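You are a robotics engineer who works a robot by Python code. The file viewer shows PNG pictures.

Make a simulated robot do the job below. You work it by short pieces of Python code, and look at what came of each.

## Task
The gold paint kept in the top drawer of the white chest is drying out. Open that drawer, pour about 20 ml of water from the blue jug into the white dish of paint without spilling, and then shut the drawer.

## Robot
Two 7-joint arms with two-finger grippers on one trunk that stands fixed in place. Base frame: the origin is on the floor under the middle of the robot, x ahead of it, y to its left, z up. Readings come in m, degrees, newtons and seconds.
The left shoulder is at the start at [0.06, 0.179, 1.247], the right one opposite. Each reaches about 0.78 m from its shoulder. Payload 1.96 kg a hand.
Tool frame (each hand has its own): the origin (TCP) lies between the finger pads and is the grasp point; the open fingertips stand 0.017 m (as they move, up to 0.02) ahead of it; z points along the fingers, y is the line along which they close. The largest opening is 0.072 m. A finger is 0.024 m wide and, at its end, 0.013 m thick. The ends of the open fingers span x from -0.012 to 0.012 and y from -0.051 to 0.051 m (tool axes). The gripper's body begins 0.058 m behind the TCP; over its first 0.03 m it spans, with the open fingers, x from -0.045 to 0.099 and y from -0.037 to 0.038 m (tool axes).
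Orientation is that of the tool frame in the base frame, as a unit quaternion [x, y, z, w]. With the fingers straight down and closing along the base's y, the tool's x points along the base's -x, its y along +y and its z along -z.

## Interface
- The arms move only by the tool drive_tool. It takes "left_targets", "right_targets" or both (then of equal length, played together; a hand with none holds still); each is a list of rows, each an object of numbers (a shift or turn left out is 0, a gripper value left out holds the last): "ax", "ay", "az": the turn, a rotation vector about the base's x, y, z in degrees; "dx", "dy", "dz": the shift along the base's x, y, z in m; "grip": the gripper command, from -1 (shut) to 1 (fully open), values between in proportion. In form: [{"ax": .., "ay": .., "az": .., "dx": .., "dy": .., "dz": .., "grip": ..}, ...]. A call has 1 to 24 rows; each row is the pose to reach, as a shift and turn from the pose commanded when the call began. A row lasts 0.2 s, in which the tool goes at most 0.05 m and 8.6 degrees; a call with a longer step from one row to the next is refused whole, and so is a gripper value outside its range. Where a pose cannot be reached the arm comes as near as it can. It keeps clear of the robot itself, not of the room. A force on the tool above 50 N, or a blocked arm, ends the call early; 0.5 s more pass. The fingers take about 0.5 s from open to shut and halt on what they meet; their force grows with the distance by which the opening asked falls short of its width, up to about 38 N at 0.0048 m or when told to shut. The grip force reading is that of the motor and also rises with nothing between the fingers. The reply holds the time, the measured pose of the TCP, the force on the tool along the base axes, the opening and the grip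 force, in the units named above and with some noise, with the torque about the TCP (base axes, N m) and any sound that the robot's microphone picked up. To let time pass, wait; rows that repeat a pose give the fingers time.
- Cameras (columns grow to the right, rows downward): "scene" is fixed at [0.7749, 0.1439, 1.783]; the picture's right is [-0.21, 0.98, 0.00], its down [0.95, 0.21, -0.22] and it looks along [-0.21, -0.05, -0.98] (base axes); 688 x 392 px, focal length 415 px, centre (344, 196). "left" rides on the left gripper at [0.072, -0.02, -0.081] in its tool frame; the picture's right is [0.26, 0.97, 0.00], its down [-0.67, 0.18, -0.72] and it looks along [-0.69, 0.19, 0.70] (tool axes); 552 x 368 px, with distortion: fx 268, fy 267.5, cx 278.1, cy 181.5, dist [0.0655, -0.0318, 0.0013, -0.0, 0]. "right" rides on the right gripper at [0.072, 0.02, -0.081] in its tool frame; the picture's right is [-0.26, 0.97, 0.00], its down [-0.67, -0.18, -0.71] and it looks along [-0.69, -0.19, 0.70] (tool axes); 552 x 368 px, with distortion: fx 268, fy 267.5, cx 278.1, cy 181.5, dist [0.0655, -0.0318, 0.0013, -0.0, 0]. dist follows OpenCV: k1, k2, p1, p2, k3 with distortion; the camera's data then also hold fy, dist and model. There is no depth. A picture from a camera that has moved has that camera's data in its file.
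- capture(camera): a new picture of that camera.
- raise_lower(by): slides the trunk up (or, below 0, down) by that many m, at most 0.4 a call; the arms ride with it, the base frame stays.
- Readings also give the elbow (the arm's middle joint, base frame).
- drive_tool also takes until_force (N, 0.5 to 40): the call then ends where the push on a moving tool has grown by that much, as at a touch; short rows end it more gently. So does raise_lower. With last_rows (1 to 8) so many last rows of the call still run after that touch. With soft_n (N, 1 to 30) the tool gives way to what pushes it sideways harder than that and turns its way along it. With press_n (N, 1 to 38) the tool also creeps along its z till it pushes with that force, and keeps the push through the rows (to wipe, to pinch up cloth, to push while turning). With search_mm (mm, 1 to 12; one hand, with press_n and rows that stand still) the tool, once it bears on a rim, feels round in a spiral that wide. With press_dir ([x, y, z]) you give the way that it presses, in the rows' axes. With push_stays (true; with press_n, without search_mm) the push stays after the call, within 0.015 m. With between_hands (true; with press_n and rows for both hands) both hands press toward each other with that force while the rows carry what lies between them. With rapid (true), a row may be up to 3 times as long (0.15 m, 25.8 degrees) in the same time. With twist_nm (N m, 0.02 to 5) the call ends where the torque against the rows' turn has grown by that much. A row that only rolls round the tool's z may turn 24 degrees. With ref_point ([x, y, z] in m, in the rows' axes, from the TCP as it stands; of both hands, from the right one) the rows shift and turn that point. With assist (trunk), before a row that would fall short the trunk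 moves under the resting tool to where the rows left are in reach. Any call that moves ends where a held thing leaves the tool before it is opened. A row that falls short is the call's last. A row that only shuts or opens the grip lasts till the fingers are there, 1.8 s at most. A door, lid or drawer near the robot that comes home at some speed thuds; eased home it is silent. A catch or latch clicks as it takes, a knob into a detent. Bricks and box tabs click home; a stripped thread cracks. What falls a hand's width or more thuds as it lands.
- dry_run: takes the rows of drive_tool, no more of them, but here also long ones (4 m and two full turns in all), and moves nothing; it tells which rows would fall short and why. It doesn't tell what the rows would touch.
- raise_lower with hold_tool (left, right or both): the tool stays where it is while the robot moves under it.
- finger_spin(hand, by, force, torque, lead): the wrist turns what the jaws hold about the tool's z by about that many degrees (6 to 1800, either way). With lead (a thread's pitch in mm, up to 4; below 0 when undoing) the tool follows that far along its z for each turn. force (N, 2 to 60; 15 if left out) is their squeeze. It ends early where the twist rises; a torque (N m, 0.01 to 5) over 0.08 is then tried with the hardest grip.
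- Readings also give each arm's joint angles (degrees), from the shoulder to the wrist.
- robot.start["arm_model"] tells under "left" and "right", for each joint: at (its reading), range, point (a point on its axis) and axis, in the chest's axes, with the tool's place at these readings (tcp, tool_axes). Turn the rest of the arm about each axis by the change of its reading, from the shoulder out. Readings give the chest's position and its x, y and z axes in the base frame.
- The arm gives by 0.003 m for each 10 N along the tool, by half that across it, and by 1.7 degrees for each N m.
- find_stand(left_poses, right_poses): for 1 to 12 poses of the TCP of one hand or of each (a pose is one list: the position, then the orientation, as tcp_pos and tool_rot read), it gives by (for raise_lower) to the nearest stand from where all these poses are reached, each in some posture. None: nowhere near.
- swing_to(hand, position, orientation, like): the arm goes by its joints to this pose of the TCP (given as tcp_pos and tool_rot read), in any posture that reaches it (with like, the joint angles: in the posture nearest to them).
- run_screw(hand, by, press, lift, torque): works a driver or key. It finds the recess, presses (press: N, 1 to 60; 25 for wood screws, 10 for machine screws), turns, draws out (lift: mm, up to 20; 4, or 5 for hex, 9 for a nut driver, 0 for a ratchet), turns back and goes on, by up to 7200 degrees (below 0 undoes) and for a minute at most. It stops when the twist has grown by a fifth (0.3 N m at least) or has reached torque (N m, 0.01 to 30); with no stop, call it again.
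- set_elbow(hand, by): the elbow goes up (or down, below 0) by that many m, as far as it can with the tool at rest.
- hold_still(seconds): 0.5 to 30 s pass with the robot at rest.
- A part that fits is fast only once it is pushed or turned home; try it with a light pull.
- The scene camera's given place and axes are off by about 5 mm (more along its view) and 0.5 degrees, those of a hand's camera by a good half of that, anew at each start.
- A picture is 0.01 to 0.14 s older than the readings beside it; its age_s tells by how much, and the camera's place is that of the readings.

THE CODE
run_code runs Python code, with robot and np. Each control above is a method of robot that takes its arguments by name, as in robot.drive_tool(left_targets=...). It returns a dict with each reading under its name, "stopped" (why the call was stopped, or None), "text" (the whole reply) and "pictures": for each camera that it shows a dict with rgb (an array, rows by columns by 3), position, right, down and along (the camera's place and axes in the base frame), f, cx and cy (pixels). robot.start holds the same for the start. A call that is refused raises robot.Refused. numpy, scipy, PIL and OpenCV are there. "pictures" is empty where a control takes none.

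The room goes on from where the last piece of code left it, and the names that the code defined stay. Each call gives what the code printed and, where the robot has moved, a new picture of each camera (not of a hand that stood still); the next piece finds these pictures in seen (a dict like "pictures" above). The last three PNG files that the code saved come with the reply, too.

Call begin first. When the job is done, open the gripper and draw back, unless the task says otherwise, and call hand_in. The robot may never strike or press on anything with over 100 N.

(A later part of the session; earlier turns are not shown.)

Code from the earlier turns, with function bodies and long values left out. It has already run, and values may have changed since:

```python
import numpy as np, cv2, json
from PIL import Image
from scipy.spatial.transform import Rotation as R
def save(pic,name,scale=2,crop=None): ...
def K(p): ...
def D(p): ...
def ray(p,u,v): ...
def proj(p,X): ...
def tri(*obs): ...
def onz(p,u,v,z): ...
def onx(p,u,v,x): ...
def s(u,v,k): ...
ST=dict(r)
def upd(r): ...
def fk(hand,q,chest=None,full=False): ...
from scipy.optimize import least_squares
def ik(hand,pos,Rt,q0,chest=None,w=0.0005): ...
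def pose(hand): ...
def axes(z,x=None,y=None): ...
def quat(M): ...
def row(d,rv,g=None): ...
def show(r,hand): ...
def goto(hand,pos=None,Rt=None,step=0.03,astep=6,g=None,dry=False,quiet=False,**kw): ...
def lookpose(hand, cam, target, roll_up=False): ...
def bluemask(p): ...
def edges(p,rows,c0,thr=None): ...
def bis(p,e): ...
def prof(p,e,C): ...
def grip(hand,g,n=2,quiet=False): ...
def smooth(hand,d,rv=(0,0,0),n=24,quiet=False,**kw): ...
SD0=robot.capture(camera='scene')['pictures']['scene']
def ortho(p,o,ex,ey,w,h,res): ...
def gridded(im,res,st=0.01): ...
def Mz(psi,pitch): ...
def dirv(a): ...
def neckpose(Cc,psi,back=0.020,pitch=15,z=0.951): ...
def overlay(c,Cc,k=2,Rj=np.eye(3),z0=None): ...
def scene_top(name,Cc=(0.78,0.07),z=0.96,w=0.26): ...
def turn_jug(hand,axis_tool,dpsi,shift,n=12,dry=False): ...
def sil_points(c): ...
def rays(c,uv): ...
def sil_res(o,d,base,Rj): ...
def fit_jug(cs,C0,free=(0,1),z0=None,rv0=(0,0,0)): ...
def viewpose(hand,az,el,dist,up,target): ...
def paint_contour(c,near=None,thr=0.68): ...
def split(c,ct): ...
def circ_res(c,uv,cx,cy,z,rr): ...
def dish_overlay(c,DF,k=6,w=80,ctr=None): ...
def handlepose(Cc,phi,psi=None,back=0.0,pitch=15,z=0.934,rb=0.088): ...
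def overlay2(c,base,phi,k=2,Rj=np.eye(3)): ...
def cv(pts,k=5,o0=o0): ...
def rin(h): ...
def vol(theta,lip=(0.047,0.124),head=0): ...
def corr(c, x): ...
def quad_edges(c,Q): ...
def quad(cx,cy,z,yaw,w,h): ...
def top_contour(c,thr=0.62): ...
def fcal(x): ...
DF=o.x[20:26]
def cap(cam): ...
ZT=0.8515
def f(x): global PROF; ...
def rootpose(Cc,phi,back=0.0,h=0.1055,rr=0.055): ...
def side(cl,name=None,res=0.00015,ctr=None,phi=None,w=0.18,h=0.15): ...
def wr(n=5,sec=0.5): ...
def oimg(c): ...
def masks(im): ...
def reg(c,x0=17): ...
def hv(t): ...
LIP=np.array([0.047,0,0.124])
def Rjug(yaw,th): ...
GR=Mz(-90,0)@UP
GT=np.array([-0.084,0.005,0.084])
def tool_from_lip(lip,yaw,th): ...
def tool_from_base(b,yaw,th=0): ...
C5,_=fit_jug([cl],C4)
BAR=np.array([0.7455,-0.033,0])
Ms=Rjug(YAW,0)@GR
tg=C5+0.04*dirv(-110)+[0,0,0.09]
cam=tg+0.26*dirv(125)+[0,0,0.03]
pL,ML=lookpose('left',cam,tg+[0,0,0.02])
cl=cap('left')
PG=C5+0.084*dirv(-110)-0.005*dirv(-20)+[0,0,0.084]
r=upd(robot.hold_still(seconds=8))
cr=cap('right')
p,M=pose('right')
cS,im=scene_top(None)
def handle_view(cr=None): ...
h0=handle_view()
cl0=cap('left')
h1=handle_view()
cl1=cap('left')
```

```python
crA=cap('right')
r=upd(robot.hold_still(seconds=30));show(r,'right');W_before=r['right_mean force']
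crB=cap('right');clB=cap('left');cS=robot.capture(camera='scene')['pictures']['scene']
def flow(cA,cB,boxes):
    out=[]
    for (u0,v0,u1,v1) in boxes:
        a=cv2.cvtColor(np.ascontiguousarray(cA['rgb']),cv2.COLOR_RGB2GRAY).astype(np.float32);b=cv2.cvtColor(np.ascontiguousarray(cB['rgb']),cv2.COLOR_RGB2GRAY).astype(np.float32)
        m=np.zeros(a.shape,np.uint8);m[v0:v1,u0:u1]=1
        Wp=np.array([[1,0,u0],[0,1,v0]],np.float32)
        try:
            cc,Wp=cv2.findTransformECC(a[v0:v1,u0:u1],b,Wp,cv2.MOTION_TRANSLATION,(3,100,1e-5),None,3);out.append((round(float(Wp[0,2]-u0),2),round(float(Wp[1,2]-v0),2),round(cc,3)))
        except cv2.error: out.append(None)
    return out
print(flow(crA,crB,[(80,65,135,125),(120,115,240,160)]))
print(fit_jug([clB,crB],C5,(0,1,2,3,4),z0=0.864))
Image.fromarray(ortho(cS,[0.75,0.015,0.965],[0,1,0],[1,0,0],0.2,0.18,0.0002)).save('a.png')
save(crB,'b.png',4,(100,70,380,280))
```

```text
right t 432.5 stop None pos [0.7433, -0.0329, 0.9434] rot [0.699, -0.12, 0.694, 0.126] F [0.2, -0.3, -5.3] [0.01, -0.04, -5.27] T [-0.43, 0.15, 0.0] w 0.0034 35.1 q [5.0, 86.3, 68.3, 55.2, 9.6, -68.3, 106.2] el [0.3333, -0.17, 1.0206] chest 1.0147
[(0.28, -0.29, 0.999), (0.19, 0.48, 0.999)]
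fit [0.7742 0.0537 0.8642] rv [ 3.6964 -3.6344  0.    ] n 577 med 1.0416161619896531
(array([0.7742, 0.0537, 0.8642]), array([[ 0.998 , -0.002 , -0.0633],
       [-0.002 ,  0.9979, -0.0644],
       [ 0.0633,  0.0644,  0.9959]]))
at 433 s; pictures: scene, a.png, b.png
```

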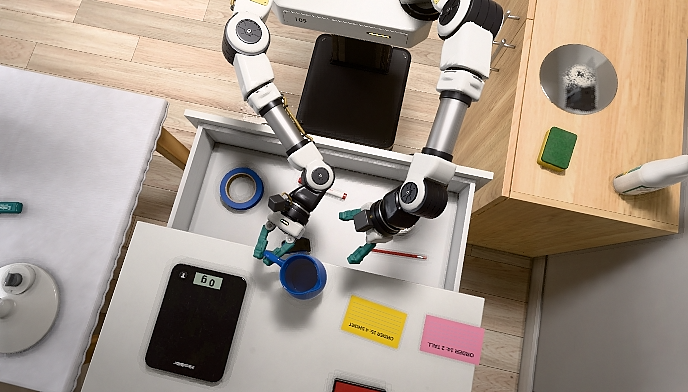

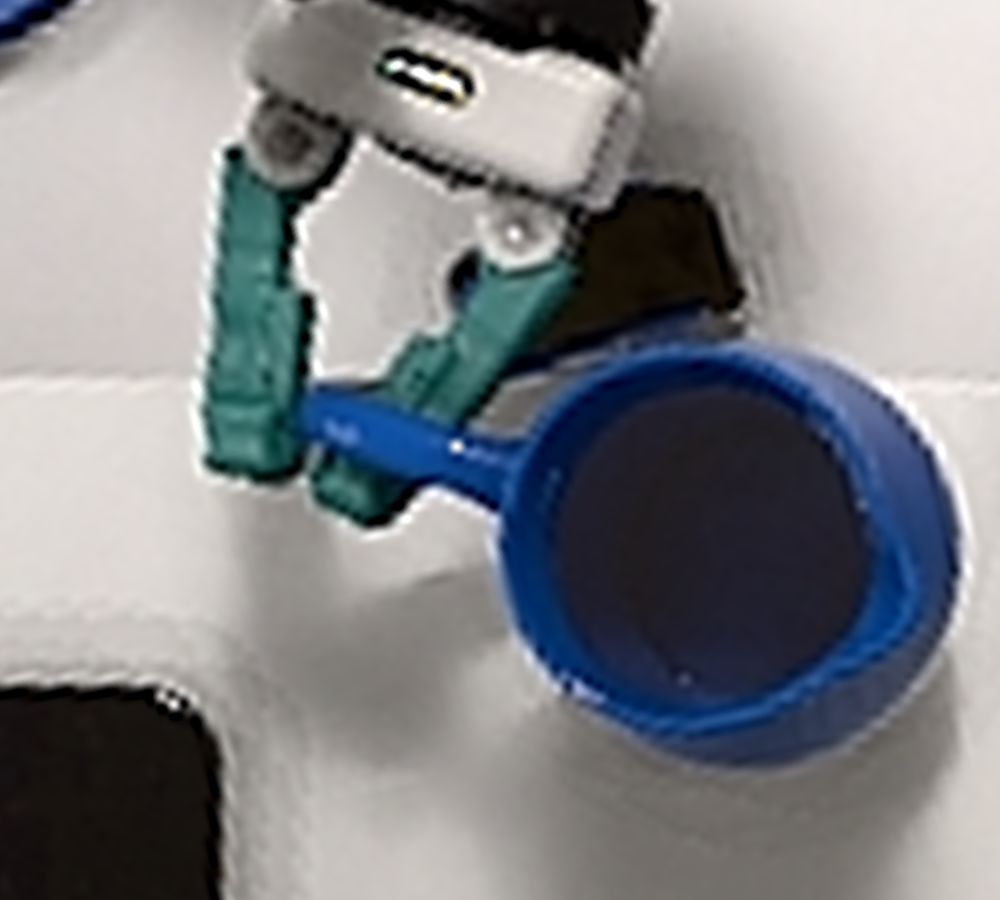

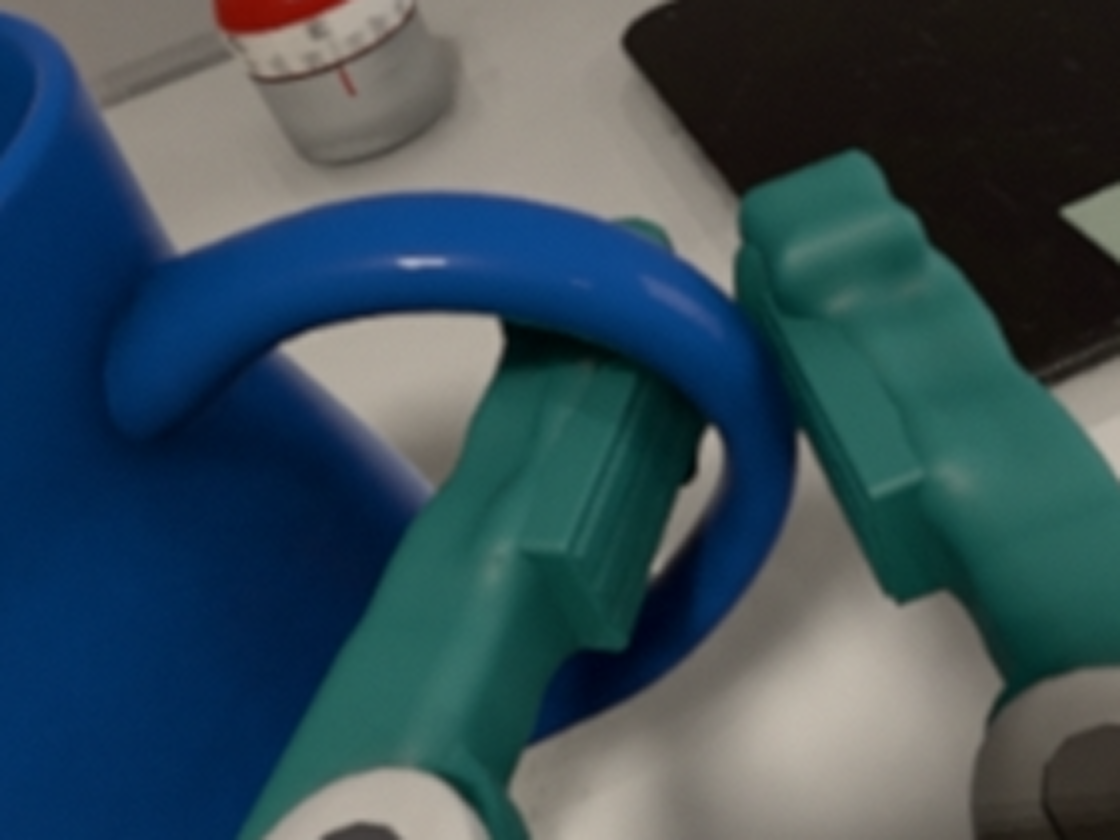

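```python
p,M=pose('right');bj,Rj_=fit_jug([clB,crB],C5,(0,1,2,3,4),z0=0.864)
goto('left',[0.57,0.29,0.96],Mz(-50,55),step=0.02,astep=4)
for k in range(2):
    r=upd(robot.raise_lower(by=0.035));show(r,'right')
print(flow(crB,cap('right'),[(80,65,135,125),(120,115,240,160)]))
DC=np.array([DF[0],DF[1],0.72])
pW,MW,cam=viewpose('left',108,45,0.225,16,DC);print(pW,cam,ik('left',pW,MW,[36,67,23,67,-5,51,-113]))
t=goto('left',pW,MW,dry=True);print(t)
for nm,(u,v),z in(('panel inner top',(330,147),0.828),('panel outer top',(330,140),0.828),('marker end',(346,197),0.70),('tape',(296,246),0.75)):
    print(nm,onz(SD0,u,v,z))
```

```text
fit [0.7742 0.0537 0.8642] rv [ 3.6964 -3.6344  0.    ] n 577 med 1.0416161619896531
left t 435.1 stop None pos [0.572, 0.2855, 0.9597] rot [0.402, 0.865, -0.127, 0.271] F [-0.3, 0.3, -0.9] None T [0.0, 0.04, 0.0] w 0.0717 0.0 q [44.3, 37.7, 30.6, 80.9, 18.1, 54.5, -80.2] el [0.2073, 0.2966, 1.215] chest 1.0147
  >> ["left joints allow a turn about the tool's z of: [110.0, -250.0]"]
right t 436.1 stop None pos [0.7416, -0.0333, 0.98] rot [0.698, -0.123, 0.694, 0.125] F [-0.5, 0.2, -5.3] None T [-0.44, 0.12, -0.02] w 0.0034 35.7 q [5.2, 86.2, 68.6, 55.5, 9.7, -68.3, 106.2] el [0.331, -0.1689, 1.0547] chest 1.0512
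right t 437.2 stop None pos [0.7427, -0.033, 1.0148] rot [0.697, -0.126, 0.696, 0.122] F [-0.5, -0.8, -4.9] None T [-0.43, 0.15, 0.02] w 0.0034 35.6 q [5.0, 86.1, 68.2, 55.4, 9.7, -68.4, 107.1] el [0.3315, -0.1692, 1.092] chest 1.085
[(-0.75, -0.19, 0.989), (-0.31, 0.43, 0.962)]
[0.5471 0.2965 0.8208] [0.5181 0.3854 0.8791] (array([  33.2643,   61.5659,   21.536 ,   74.7947,   -4.8187,   47.0334,
       -106.2592]), np.float64(1.1878037307746091e-07), np.float64(4.63095026098391e-05))
every row is in reach
panel inner top [0.4577 0.0399 0.828 ]
panel outer top [0.4402 0.036  0.828 ]
marker end [0.543  0.0987 0.7   ]
tape [0.7019 0.006  0.75  ]
at 437 s; pictures: scene, right, left
```

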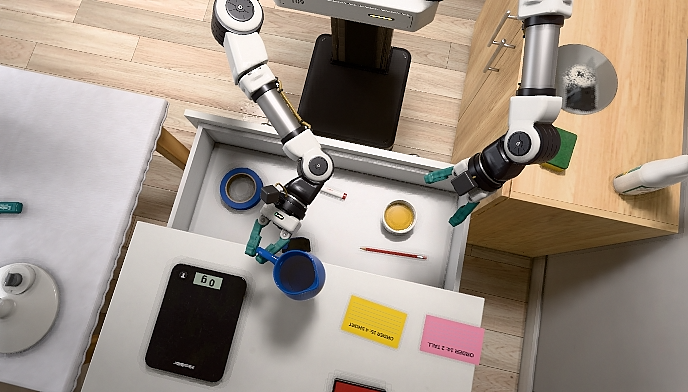

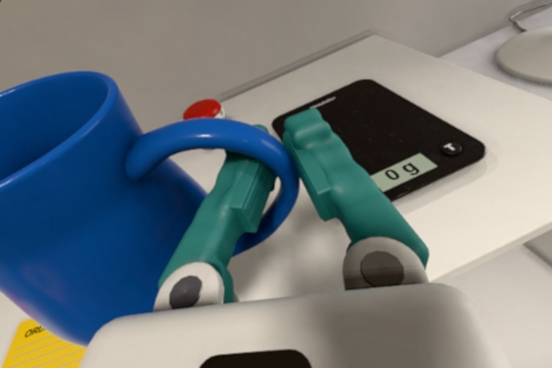

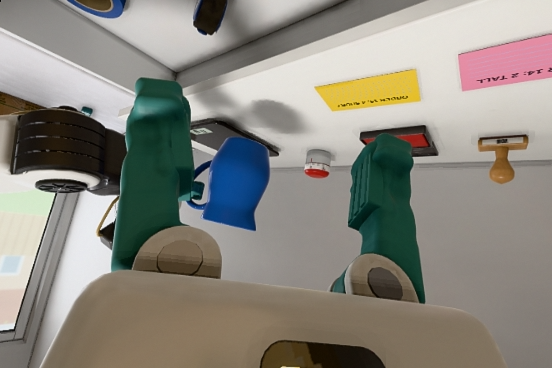

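```python
def fit_in_tool(obs,t0,R0,verbose=True):
    ob=[]
    for c,(p,M) in obs:
        o,d=rays(c,sil_points(c));ob.append((M.T@(o-p),d@M))
    def mk(x): return t0+x[:3],R0@R.from_rotvec([x[3]*10,x[4]*10,0]).as_matrix()
    def f(x):
        t,Rj=mk(x);return np.r_[np.concatenate([sil_res(o,d,t,Rj) for o,d in ob])*1000]
    x=np.zeros(5)
    for fs in(1.5,0.4): x=least_squares(f,x,loss='cauchy',f_scale=fs,x_scale=0.001).x
    if verbose:print('d',x[:3],np.degrees(x[3:]*10),np.median(np.abs(f(x))))
    return mk(x)
RJT=GR.T@R.from_euler('z',2.5,degrees=True).as_matrix();TJT=-GR.T@GT   # jug in tool
poseB=(np.array([0.7433,-0.0329,0.9434]),R.from_quat([0.699,-0.12,0.694,0.126]).as_matrix())
r=upd(robot.hold_still(seconds=0.5));cA=cap('left');poseA=pose('right')
TJT,RJT=fit_in_tool([(clB,poseB),(cA,poseA)],TJT,RJT)
def jug_now():
    p,M=pose('right');Rj=M@RJT;b=p+M@TJT
    return b,Rj,b+Rj@LIP,np.round(R.from_matrix(Rj).as_euler('ZYX',degrees=True),2)
print(jug_now())
def tool_for(lip,yaw,th):
    Rj=Rjug(yaw,th);M=Rj@RJT.T;b=np.array(lip)-Rj@LIP
    return b-M@TJT,M
def move_jug(lip,yaw,th,n=24,dry=False,quiet=False,hold=2,**kw):
    p0,M0=pose('right');b,Rj,l0,e0=jug_now()
    rows=[]
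    for k in range(1,n+1):
        a=(1-np.cos(np.pi*k/n))/2
        e=e0*(1-a)+np.array([yaw,th,0])*a;Rk=R.from_euler('ZYX',e,degrees=True).as_matrix()
        M=Rk@RJT.T;p=(l0*(1-a)+np.array(lip)*a)-Rk@LIP-M@TJT
        rows.append(row(p-p0,R.from_matrix(M@M0.T).as_rotvec(degrees=True)))
    t=robot.dry_run(right_targets=rows)['text']
    if dry or not t.startswith('every'): print(t);return t
    r=upd(robot.drive_tool(right_targets=rows,**kw))
    if not quiet: show(r,'right')
    print('   jug: lip',jug_now()[2],'yaw,tilt,roll',jug_now()[3])
    return r
goto('left',pW,MW,step=0.02,astep=4)
r=upd(robot.hold_still(seconds=0.5));cW0=cap('left')
Image.fromarray(dish_overlay(cW0,DF,5,80)).save('a.png')
move_jug([0.73,0.10,1.045],85,5)
```

```text
d [ 0.0057 -0.0078 -0.0053] [-2.1445 -3.7055] 0.6782208773393958
(array([0.7741, 0.0541, 0.935 ]), array([[ 0.3022, -0.9516, -0.0563],
       [ 0.9506,  0.3052, -0.0557],
       [ 0.0702, -0.0366,  0.9969]]), array([0.7814, 0.0918, 1.0619]), array([72.36, -4.03, -2.1 ]))
left t 440.5 stop None pos [0.548, 0.2979, 0.8211] rot [0.685, 0.716, -0.068, 0.116] F [0.3, 0.7, 0.3] None T [0.01, 0.03, 0.03] w 0.0717 0.0 q [33.8, 61.5, 22.2, 74.4, -5.3, 47.9, -106.4] el [0.2784, 0.3087, 1.1884] chest 1.085
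  >> ["left joints allow a turn about the tool's z of: [80.0, -300.0]"]
right t 446.6 stop None pos [0.7166, -0.0376, 1.0179] rot [0.718, 0.008, 0.689, 0.1] F [-0.2, 0.9, -4.8] None T [-0.42, 0.07, -0.03] w 0.0033 35.2 q [18.3, 78.6, 66.0, 77.4, 8.1, -62.4, 103.2] el [0.3239, -0.2338, 1.1261] chest 1.085
  >> ["right joints allow a turn about the tool's z of: [100.0, -360.0]"]
   jug: lip [0.7289 0.0983 1.0457] yaw,tilt,roll [85.11  5.1   0.02]
at 447 s; pictures: scene, right, left, a.png
```

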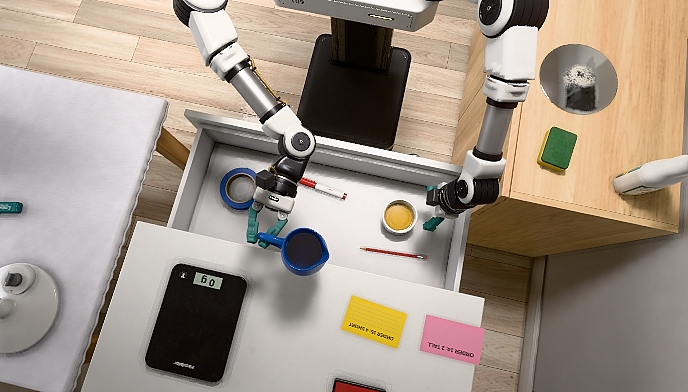

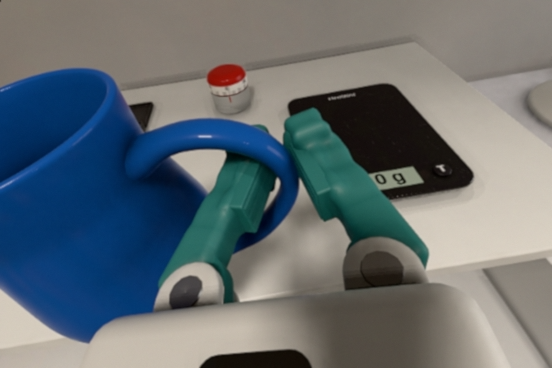

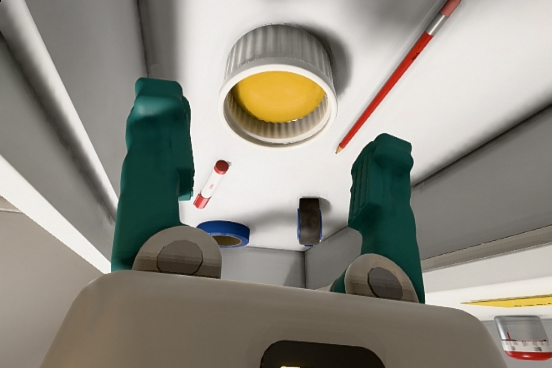

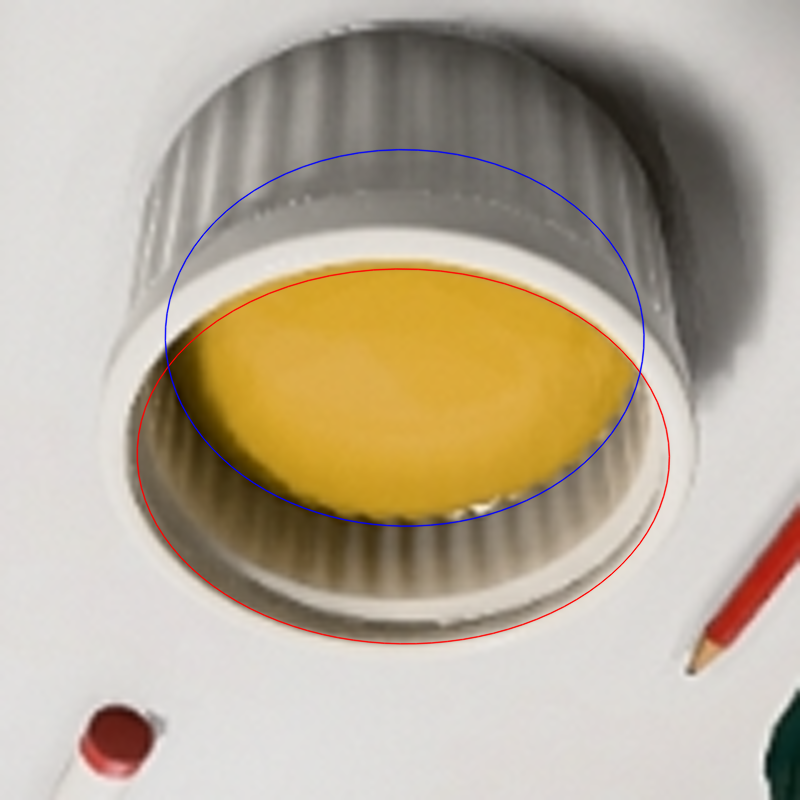

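```python
move_jug([0.655,0.15,1.01],112,15)
if ST['right_width']>0.002:
    move_jug([0.595,0.20,0.93],136,28)
r=upd(robot.hold_still(seconds=2));show(r,'right')
print(flow(crB,cap('right'),[(80,65,135,125),(120,115,240,160)]))
```

```text
right t 451.9 stop None pos [0.7082, 0.023, 1.0053] rot [0.678, 0.229, 0.699, 0.0] F [0.0, -0.4, -4.0] None T [-0.37, -0.12, 0.01] w 0.0028 35.1 q [21.6, 78.0, 63.6, 80.0, -11.8, -38.9, 108.2] el [0.3206, -0.2483, 1.1268] chest 1.085
  >> ["right joints allow a turn about the tool's z of: [120.0, -360.0]"]
   jug: lip [0.6575 0.1526 1.0096] yaw,tilt,roll [111.67  14.87   0.1 ]
right t 457.1 stop None pos [0.6918, 0.1048, 0.9587] rot [0.564, 0.431, 0.701, -0.07] F [-0.7, 0.7, -5.7] None T [-0.23, -0.25, -0.01] w 0.0028 34.5 q [16.8, 94.1, 72.2, 65.1, -69.1, -18.4, 131.9] el [0.3275, -0.2286, 1.0553] chest 1.085
  >> ["right joints allow a turn about the tool's z of: [210.0, -360.0]"]
   jug: lip [0.5936 0.1997 0.9314] yaw,tilt,roll [136.22  27.92  -0.13]
right t 459.1 stop None pos [0.6918, 0.1048, 0.9587] rot [0.564, 0.431, 0.701, -0.07] F [0.5, -0.4, -5.6] [-0.06, -0.03, -5.14] T [-0.23, -0.23, 0.0] w 0.0028 34.5 q [16.8, 94.1, 72.2, 65.1, -69.1, -18.4, 131.9] el [0.3275, -0.2286, 1.0553] chest 1.085
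[(-5.93, -6.58, 0.964), (-0.22, 0.67, 0.947)]
at 459 s; pictures: scene, right
```

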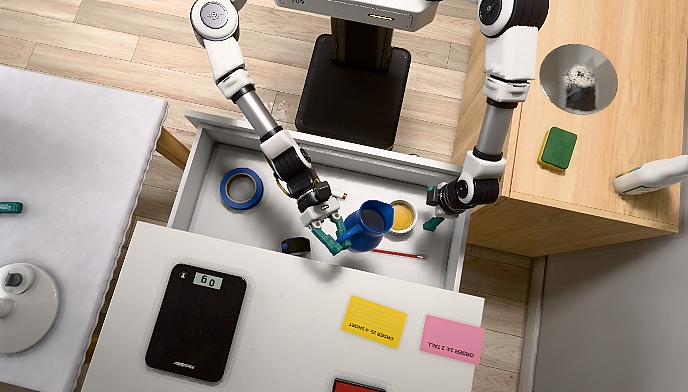

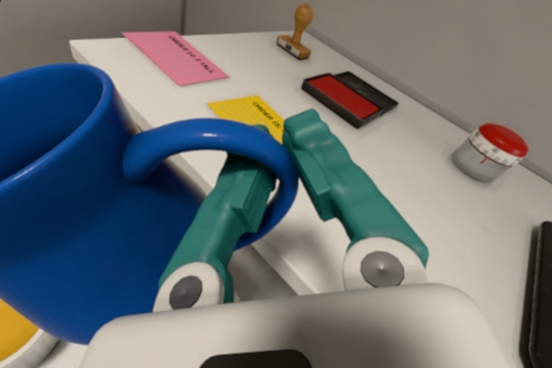

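```python
crC=cap('right')
LP=np.array([DF[0],DF[1],0])-0.010*dirv(138)
move_jug(LP+[0,0,0.84],138,32)
r=upd(robot.hold_still(seconds=2));show(r,'right')
crD=cap('right');print(flow(crC,crD,[(80,60,135,120),(120,115,240,160)]))
c=cap('left');b,Rj,l,e=jug_now()
def overlay3(c,b,Rj,k=2.5):
    im=overlay2(c,b,180,k,Rj)
    u=(proj(c,b+Rj@LIP)[0]+.5)*k-.5;cv2.circle(im,tuple(int(a) for a in u),4,(255,0,255),1)
    return im
Image.fromarray(overlay3(c,b,Rj)).save('a.png')
```

```text
right t 464.2 stop None pos [0.6732, 0.1372, 0.8755] rot [0.542, 0.459, 0.702, -0.056] F [0.4, -0.6, -5.0] None T [-0.2, -0.23, -0.01] w 0.0026 34.8 q [8.2, 102.5, 67.2, 54.4, -79.5, -25.5, 137.3] el [0.3222, -0.1869, 1.0117] chest 1.085
  >> ["right joints allow a turn about the tool's z of: [30.0, -360.0]"]
   jug: lip [0.5737 0.2274 0.8387] yaw,tilt,roll [138.15  31.93   0.19]
right t 466.2 stop None pos [0.6732, 0.1372, 0.8756] rot [0.542, 0.459, 0.702, -0.056] F [0.6, -0.2, -5.0] [-0.05, 0.11, -5.48] T [-0.19, -0.21, 0.0] w 0.0026 35.4 q [8.2, 102.4, 67.2, 54.5, -79.4, -25.5, 137.2] el [0.3222, -0.1869, 1.0117] chest 1.085
[(-0.24, 0.3, 0.982), (-1.36, 0.55, 0.89)]
at 466 s; pictures: scene, right, a.png
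```

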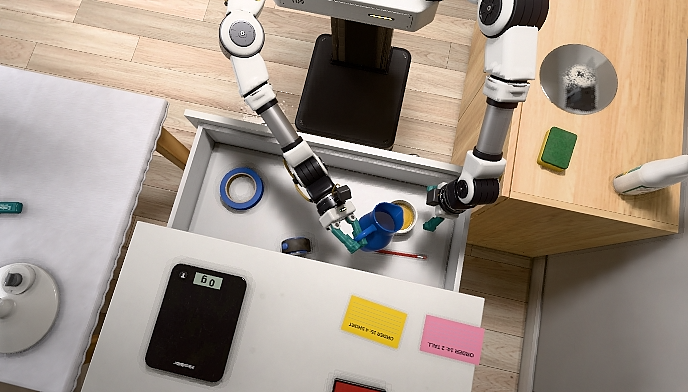

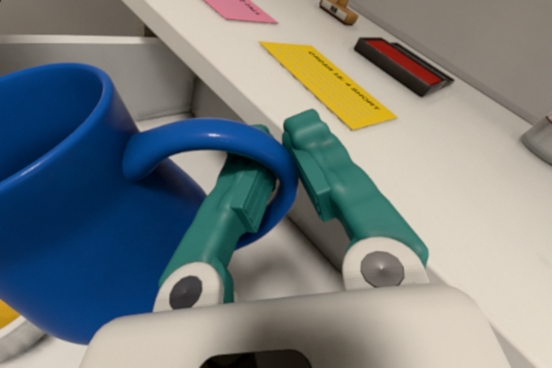

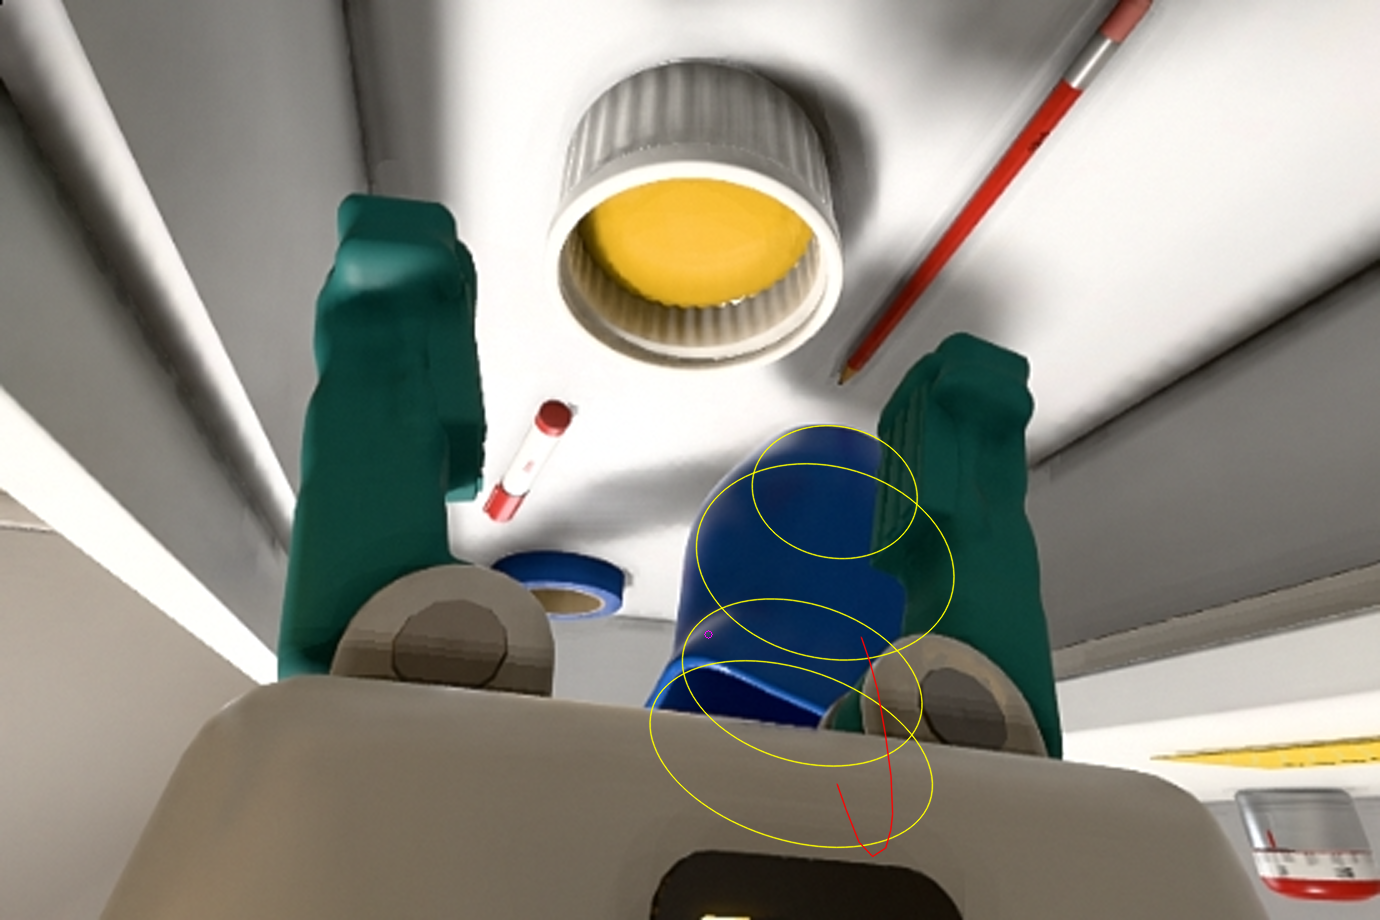

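```python
BARJ=np.array([-0.087,0,0.084])
def refit(c,lip_px=None,verbose=True):
    global TJT,RJT
    p,M=pose('right');o,d=rays(c,sil_points(c));o=M.T@(o-p);d=d@M
    bar=TJT+RJT@BARJ
    def mk(x):
        Rj=RJT@R.from_rotvec(x[3:]*10).as_matrix();return bar+x[:3]-Rj@BARJ,Rj
    def f(x):
        t,Rj=mk(x);e=[sil_res(o,d,t,Rj)*1000*0.5,x[:3]/0.0015,np.degrees(x[3:]*10)/4]
        if lip_px is not None: e.append((proj(c,p+M@(t+Rj@LIP))[0]-lip_px)*1.0)
        return np.concatenate(e)
    x=np.zeros(6)
    for fs in(4,1): x=least_squares(f,x,loss='soft_l1' if fs>2 else 'cauchy',f_scale=fs,x_scale=0.001).x
    TJT,RJT=mk(x)
    if verbose:print('refit',x[:3],np.degrees(x[3:]*10),'lip res',f(x)[-2:],jug_now()[2:])
refit(c,s(694,659,2.5))
def lipz(th): 
    t=np.radians(th);return 0.716+0.124*np.cos(t)-0.013*np.sin(t)
move_jug(LP+[0,0,lipz(38)],138,38)
r=upd(robot.hold_still(seconds=2));show(r,'right')
c=cap('left');b,Rj,l,e=jug_now()
Image.fromarray(overlay3(c,b,Rj,4)[:1200,700:1600]).save('a.png')
cS=robot.capture(camera='scene')['pictures']['scene']
Image.fromarray(ortho(cS,[0.60,0.17,0.79],[0,1,0],[1,0,0],0.36,0.34,0.0004)).save('b.png')
```

```text
refit [-0.0187 -0.001  -0.    ] [-1.0841 14.5872  7.39  ] lip res [ -2.3608 -73.885 ] (array([0.5794, 0.1968, 0.7908]), array([148.6 ,  46.16,   5.75]))
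right t 471.1 stop None pos [0.6663, 0.1445, 0.8743] rot [0.585, 0.376, 0.716, -0.068] F [0.1, -0.5, -5.6] None T [-0.32, -0.25, -0.01] w 0.0026 35.0 q [8.0, 107.0, 72.9, 57.5, -63.7, -29.4, 123.2] el [0.3181, -0.1806, 0.9962] chest 1.085
  >> ["right joints allow a turn about the tool's z of: [50.0, -360.0]"]
   jug: lip [0.5755 0.2253 0.8053] yaw,tilt,roll [138.3   38.44   0.21]
right t 473.1 stop None pos [0.6663, 0.1446, 0.8743] rot [0.585, 0.376, 0.716, -0.068] F [0.3, 0.1, -5.6] [-0.14, -0.05, -5.29] T [-0.27, -0.23, 0.0] w 0.0026 34.7 q [8.0, 107.0, 72.9, 57.5, -63.7, -29.4, 123.2] el [0.3181, -0.1806, 0.9962] chest 1.085
at 473 s; pictures: scene, right, a.png, b.png
```

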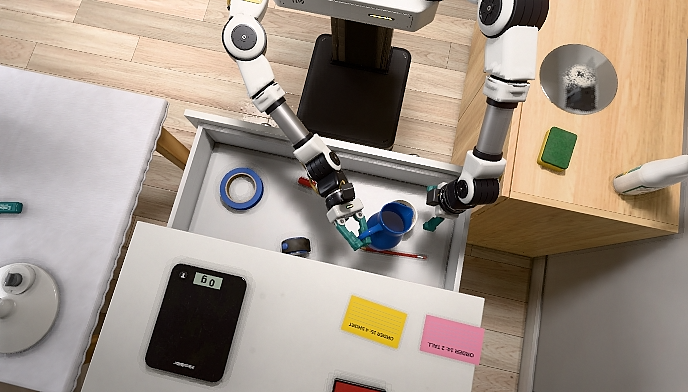

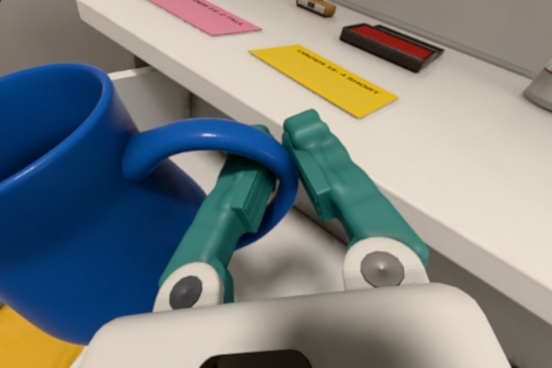

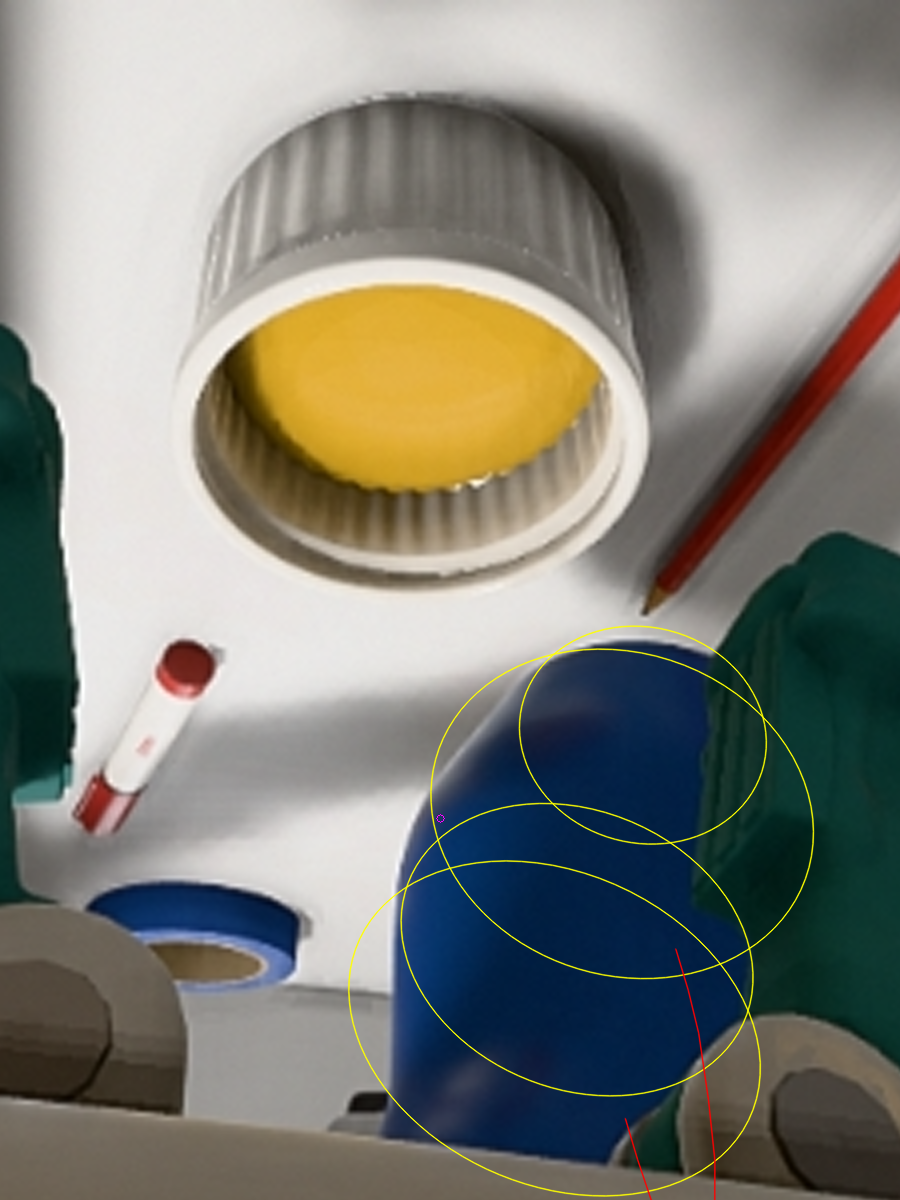

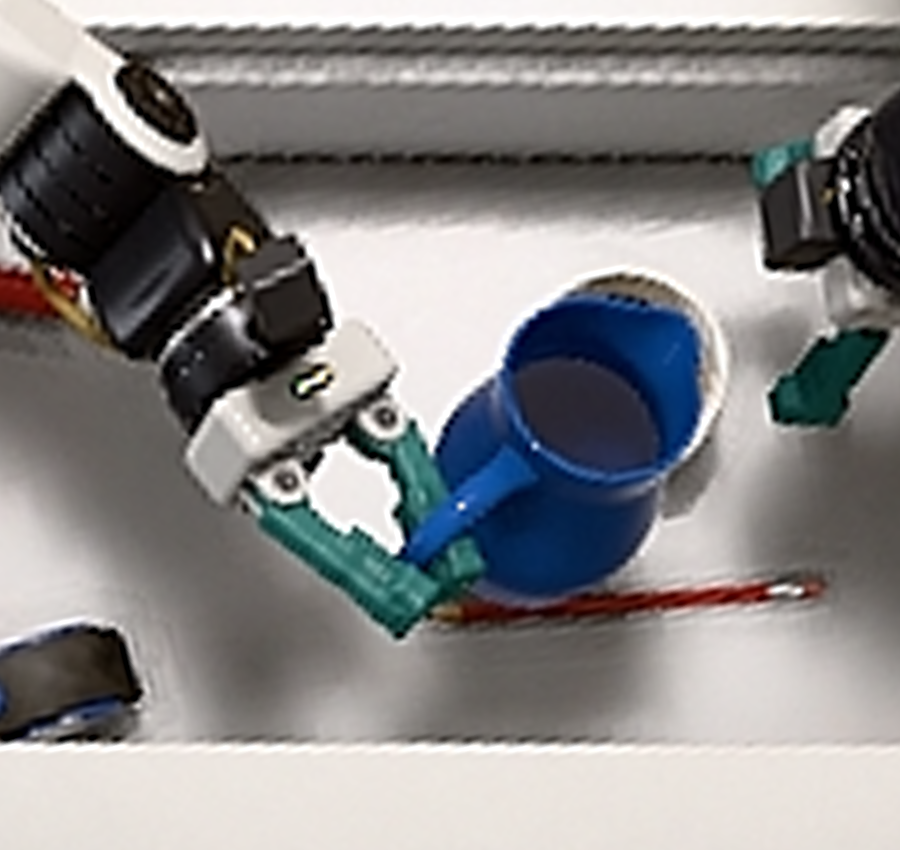

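```python
RJT=GR.T@R.from_euler('z',2.5,degrees=True).as_matrix();TJT=-GR.T@GT
TJT,RJT=fit_in_tool([(clB,poseB),(cA,poseA)],TJT,RJT);TJT0,RJT0=TJT.copy(),RJT.copy()
print(jug_now()[2:])
b,Rj,l,e=jug_now()
im=overlay3(c,b,Rj,4)
for u,v in sil_points(c): cv2.circle(im,(int(u*4+2),int(v*4+2)),2,(0,255,0),-1)
Image.fromarray(im[500:1250,700:1600]).save('a.png')
cr=cap('right')
Image.fromarray(np.hstack([overlay3(corr(crB,np.zeros(6)),poseB[0]+poseB[1]@TJT,poseB[1]@RJT,2)[:,:700],overlay3(cr,b,Rj,2)[:,:700]])).save('b.png')
```

```text
d [ 0.0057 -0.0078 -0.0053] [-2.1445 -3.7055] 0.6782208773393958
(array([0.5762, 0.2494, 0.8572]), array([130.11,  23.65,  -2.96]))
at 473 s; pictures: a.png, b.png
```

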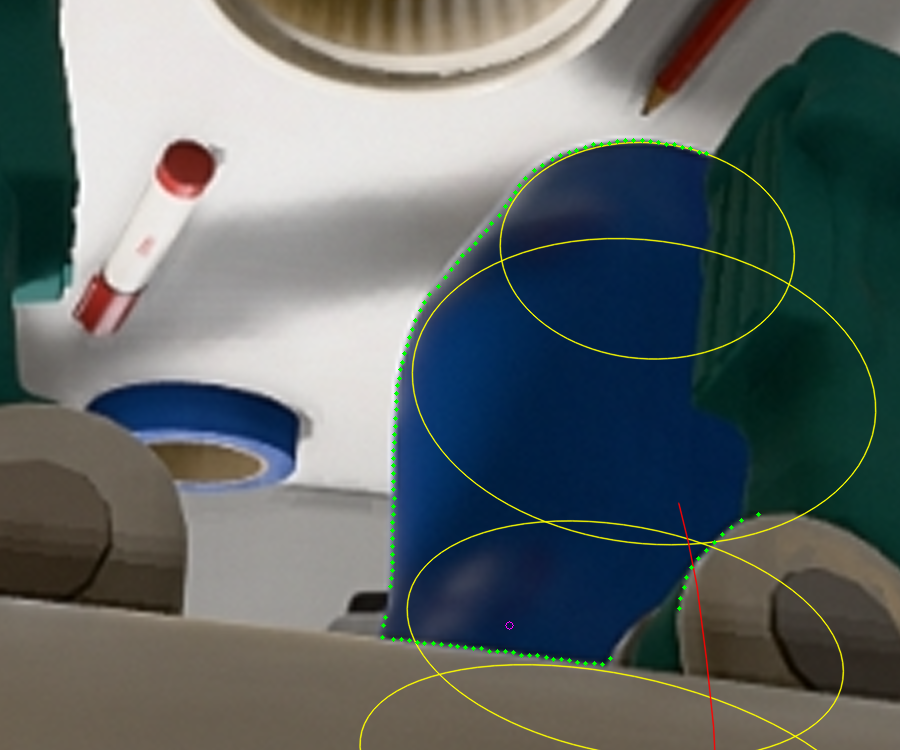

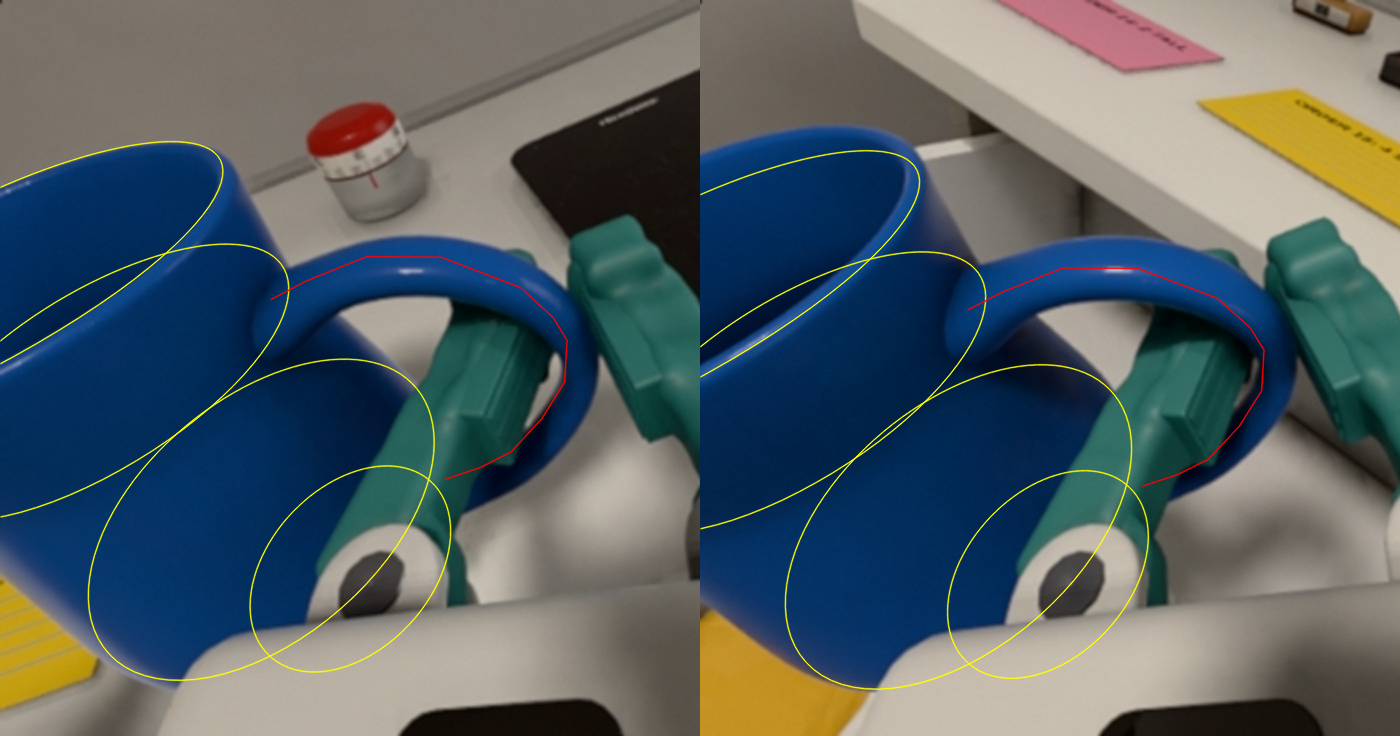

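```python
GM=np.zeros((368,552),np.uint8)
cv2.fillPoly(GM,[np.array([(0,368),(40,360),(90,272),(108,266),(112,200),(122,112),(133,74),(186,76),(197,120),(199,225),(226,250),(226,272),(322,280),(345,255),(345,165),(380,128),(417,138),(417,230),(430,298),(480,310),(520,368)])],1)
GM=cv2.dilate(GM,np.ones((5,5),np.uint8))
_sil=sil_points
def sil_points(c):
    P=_sil(c);return P[GM[np.round(P[:,1]).astype(int),np.round(P[:,0]).astype(int)]==0]
move_jug(LP+[0,0,lipz(38)+0.002],138,38)
r=upd(robot.hold_still(seconds=2));show(r,'right')
c=cap('left');b,Rj,l,e=jug_now()
im=overlay3(c,b,Rj,4)
for u,v in sil_points(c): cv2.circle(im,(int(u*4+2),int(v*4+2)),2,(0,255,0),-1)
Image.fromarray(im[:1200,700:1600]).save('a.png')
cS=robot.capture(camera='scene')['pictures']['scene']
Image.fromarray(gridded(ortho(cS,[DF[0],DF[1],0.81],[0,1,0],[1,0,0],0.2,0.2,0.00025),0.00025)).save('b.png')
```

```text
right t 478.1 stop None pos [0.6705, 0.1411, 0.8581] rot [0.52, 0.48, 0.706, -0.019] F [-0.6, 0.5, -4.2] None T [-0.15, -0.2, 0.0] w 0.0026 34.6 q [5.7, 104.0, 65.0, 51.0, -79.1, -28.4, 133.1] el [0.3187, -0.174, 1.0088] chest 1.085
  >> ["right joints allow a turn about the tool's z of: [30.0, -360.0]"]
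   jug: lip [0.5749 0.2295 0.8087] yaw,tilt,roll [137.57  37.41   0.13]
right t 480.2 stop None pos [0.6716, 0.1412, 0.8584] rot [0.518, 0.483, 0.706, -0.018] F [0.9, -0.5, -5.1] [0.09, 0.0, -5.32] T [-0.19, -0.19, -0.01] w 0.0026 34.4 q [5.6, 103.9, 65.0, 51.1, -78.8, -28.2, 132.5] el [0.3187, -0.174, 1.0088] chest 1.085
at 480 s; pictures: scene, right, a.png, b.png
```

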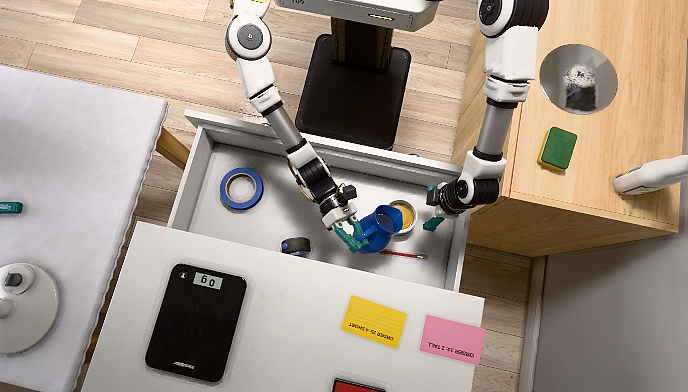

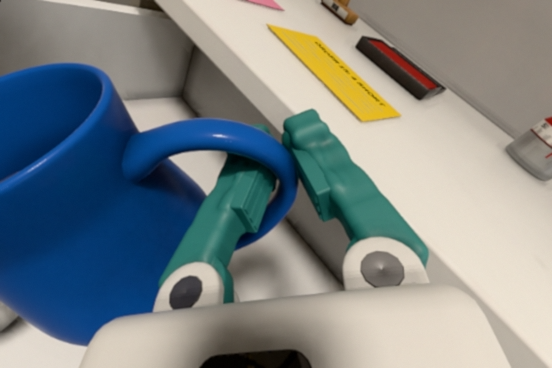

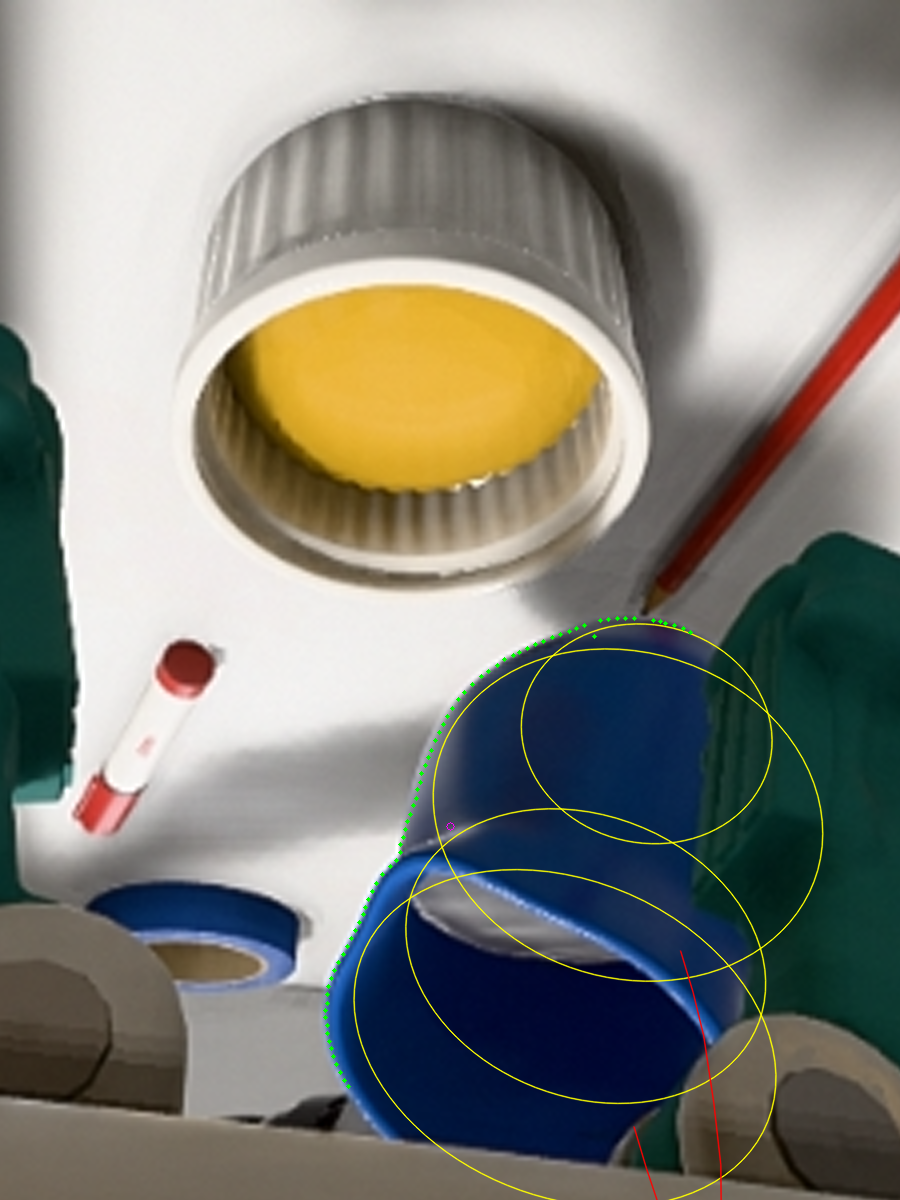

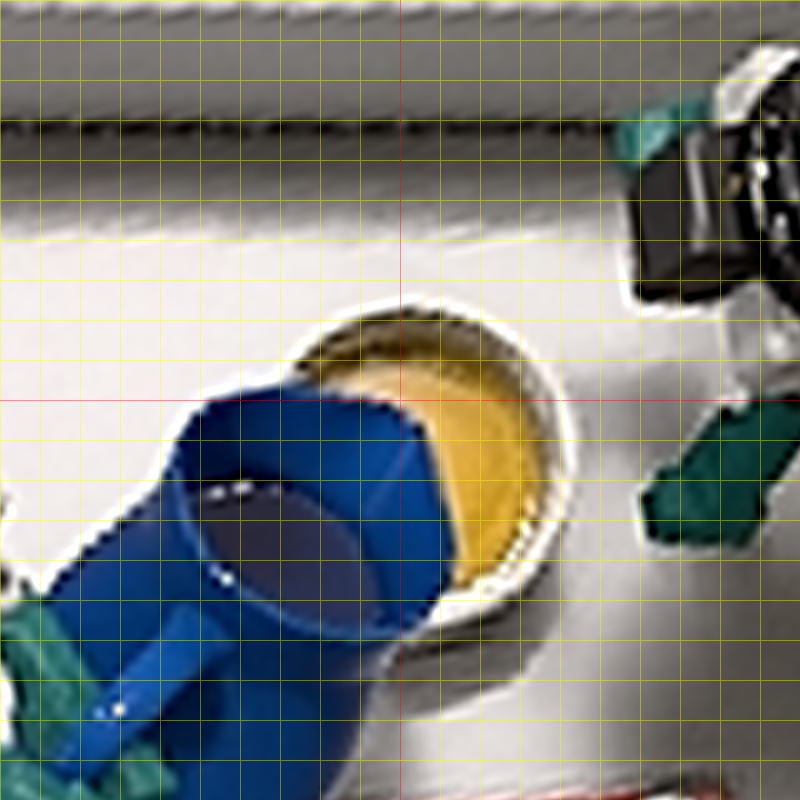

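```python
refit(c,s(700+424,857,4))
b,Rj,l,e=jug_now()
im=overlay3(c,b,Rj,4);Image.fromarray(im[500:1200,900:1600]).save('a.png')
# level gauge: unwrap the far inner wall (angle, height) and find where the paint ends
cref=c
azc=np.degrees(np.arctan2(DF[1]-c['position'][1],DF[0]-c['position'][0]))
ANG=azc+np.arange(-50,50.01,0.5);ZS=np.arange(0.700,0.745,0.0001)
def rwall(z): return 0.0380+(z-0.7115)*0.05
Xw=np.stack([DF[0]+rwall(ZS)[:,None]*np.cos(np.radians(ANG)),DF[1]+rwall(ZS)[:,None]*np.sin(np.radians(ANG)),ZS[:,None]+0*ANG],-1)
UVW=proj(cref,Xw.reshape(-1,3)).reshape(len(ZS),len(ANG),2).astype(np.float32)
gref=cv2.cvtColor(np.ascontiguousarray(cref['rgb']),cv2.COLOR_RGB2GRAY).astype(np.float32)
def jitter(c):
    g=cv2.cvtColor(np.ascontiguousarray(c['rgb']),cv2.COLOR_RGB2GRAY).astype(np.float32)
    u0,v0,u1,v1=235,45,320,76
    Wp=np.array([[1,0,u0],[0,1,v0]],np.float32)
    cc,Wp=cv2.findTransformECC(gref[v0:v1,u0:u1],g,Wp,cv2.MOTION_TRANSLATION,(3,100,1e-5),None,3)
    return np.array([Wp[0,2]-u0,Wp[1,2]-v0],np.float32)
def unwrap(c):
    j=jitter(c);return cv2.remap(np.ascontiguousarray(c['rgb']).astype(np.float32),UVW[...,0]+j[0],UVW[...,1]+j[1],cv2.INTER_CUBIC),j
def level(c,lo=-25,hi=12):
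    U,j=unwrap(c);y=(U[...,0]+U[...,1])/2-U[...,2]
    sel=(ANG-azc>=lo)&(ANG-azc<=hi);pr=y[:,sel].mean(1)
    g=-np.gradient(cv2.GaussianBlur(pr[:,None],(0,0),4)[:,0]);g[ZS>0.730]=0;k=g.argmax()
    w=np.clip(g-0.4*g[k],0,None)*(np.abs(ZS-ZS[k])<0.002)
    return (w*ZS).sum()/w.sum(),j
BASE=[cap('left') for i in range(5)]
for cc in [cW0,c]+BASE: print(level(cc))
Z0=np.mean([level(cc)[0] for cc in BASE]);print(Z0)
U0=np.mean([unwrap(cc)[0] for cc in BASE],0)
Image.fromarray(cv2.resize(np.clip(U0[::-1],0,255).astype(np.uint8),None,fx=4,fy=1.5)).save('b.png')
```

```text
refit [ 0.     -0.0005 -0.0003] [-3.5712 -1.8839  2.6723] lip res [-18.7387   7.5136] (array([0.5685, 0.2234, 0.8121]), array([141.19,  35.92,  -1.34]))
(np.float64(0.7098155654596766), array([-0.0002, -0.051 ], dtype=float32))
(np.float64(0.7097444383084528), array([ 0.0284, -0.0295], dtype=float32))
(np.float64(0.7097352549550361), array([ 0.022 , -0.0324], dtype=float32))
(np.float64(0.7097334135197159), array([ 0.0194, -0.021 ], dtype=float32))
(np.float64(0.7097391554141879), array([ 0.0181, -0.0218], dtype=float32))
(np.float64(0.7097239735714437), array([ 0.0213, -0.0311], dtype=float32))
(np.float64(0.7097356847314029), array([ 0.0166, -0.0258], dtype=float32))
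0.7097334964383573
at 480 s; pictures: a.png, b.png
```

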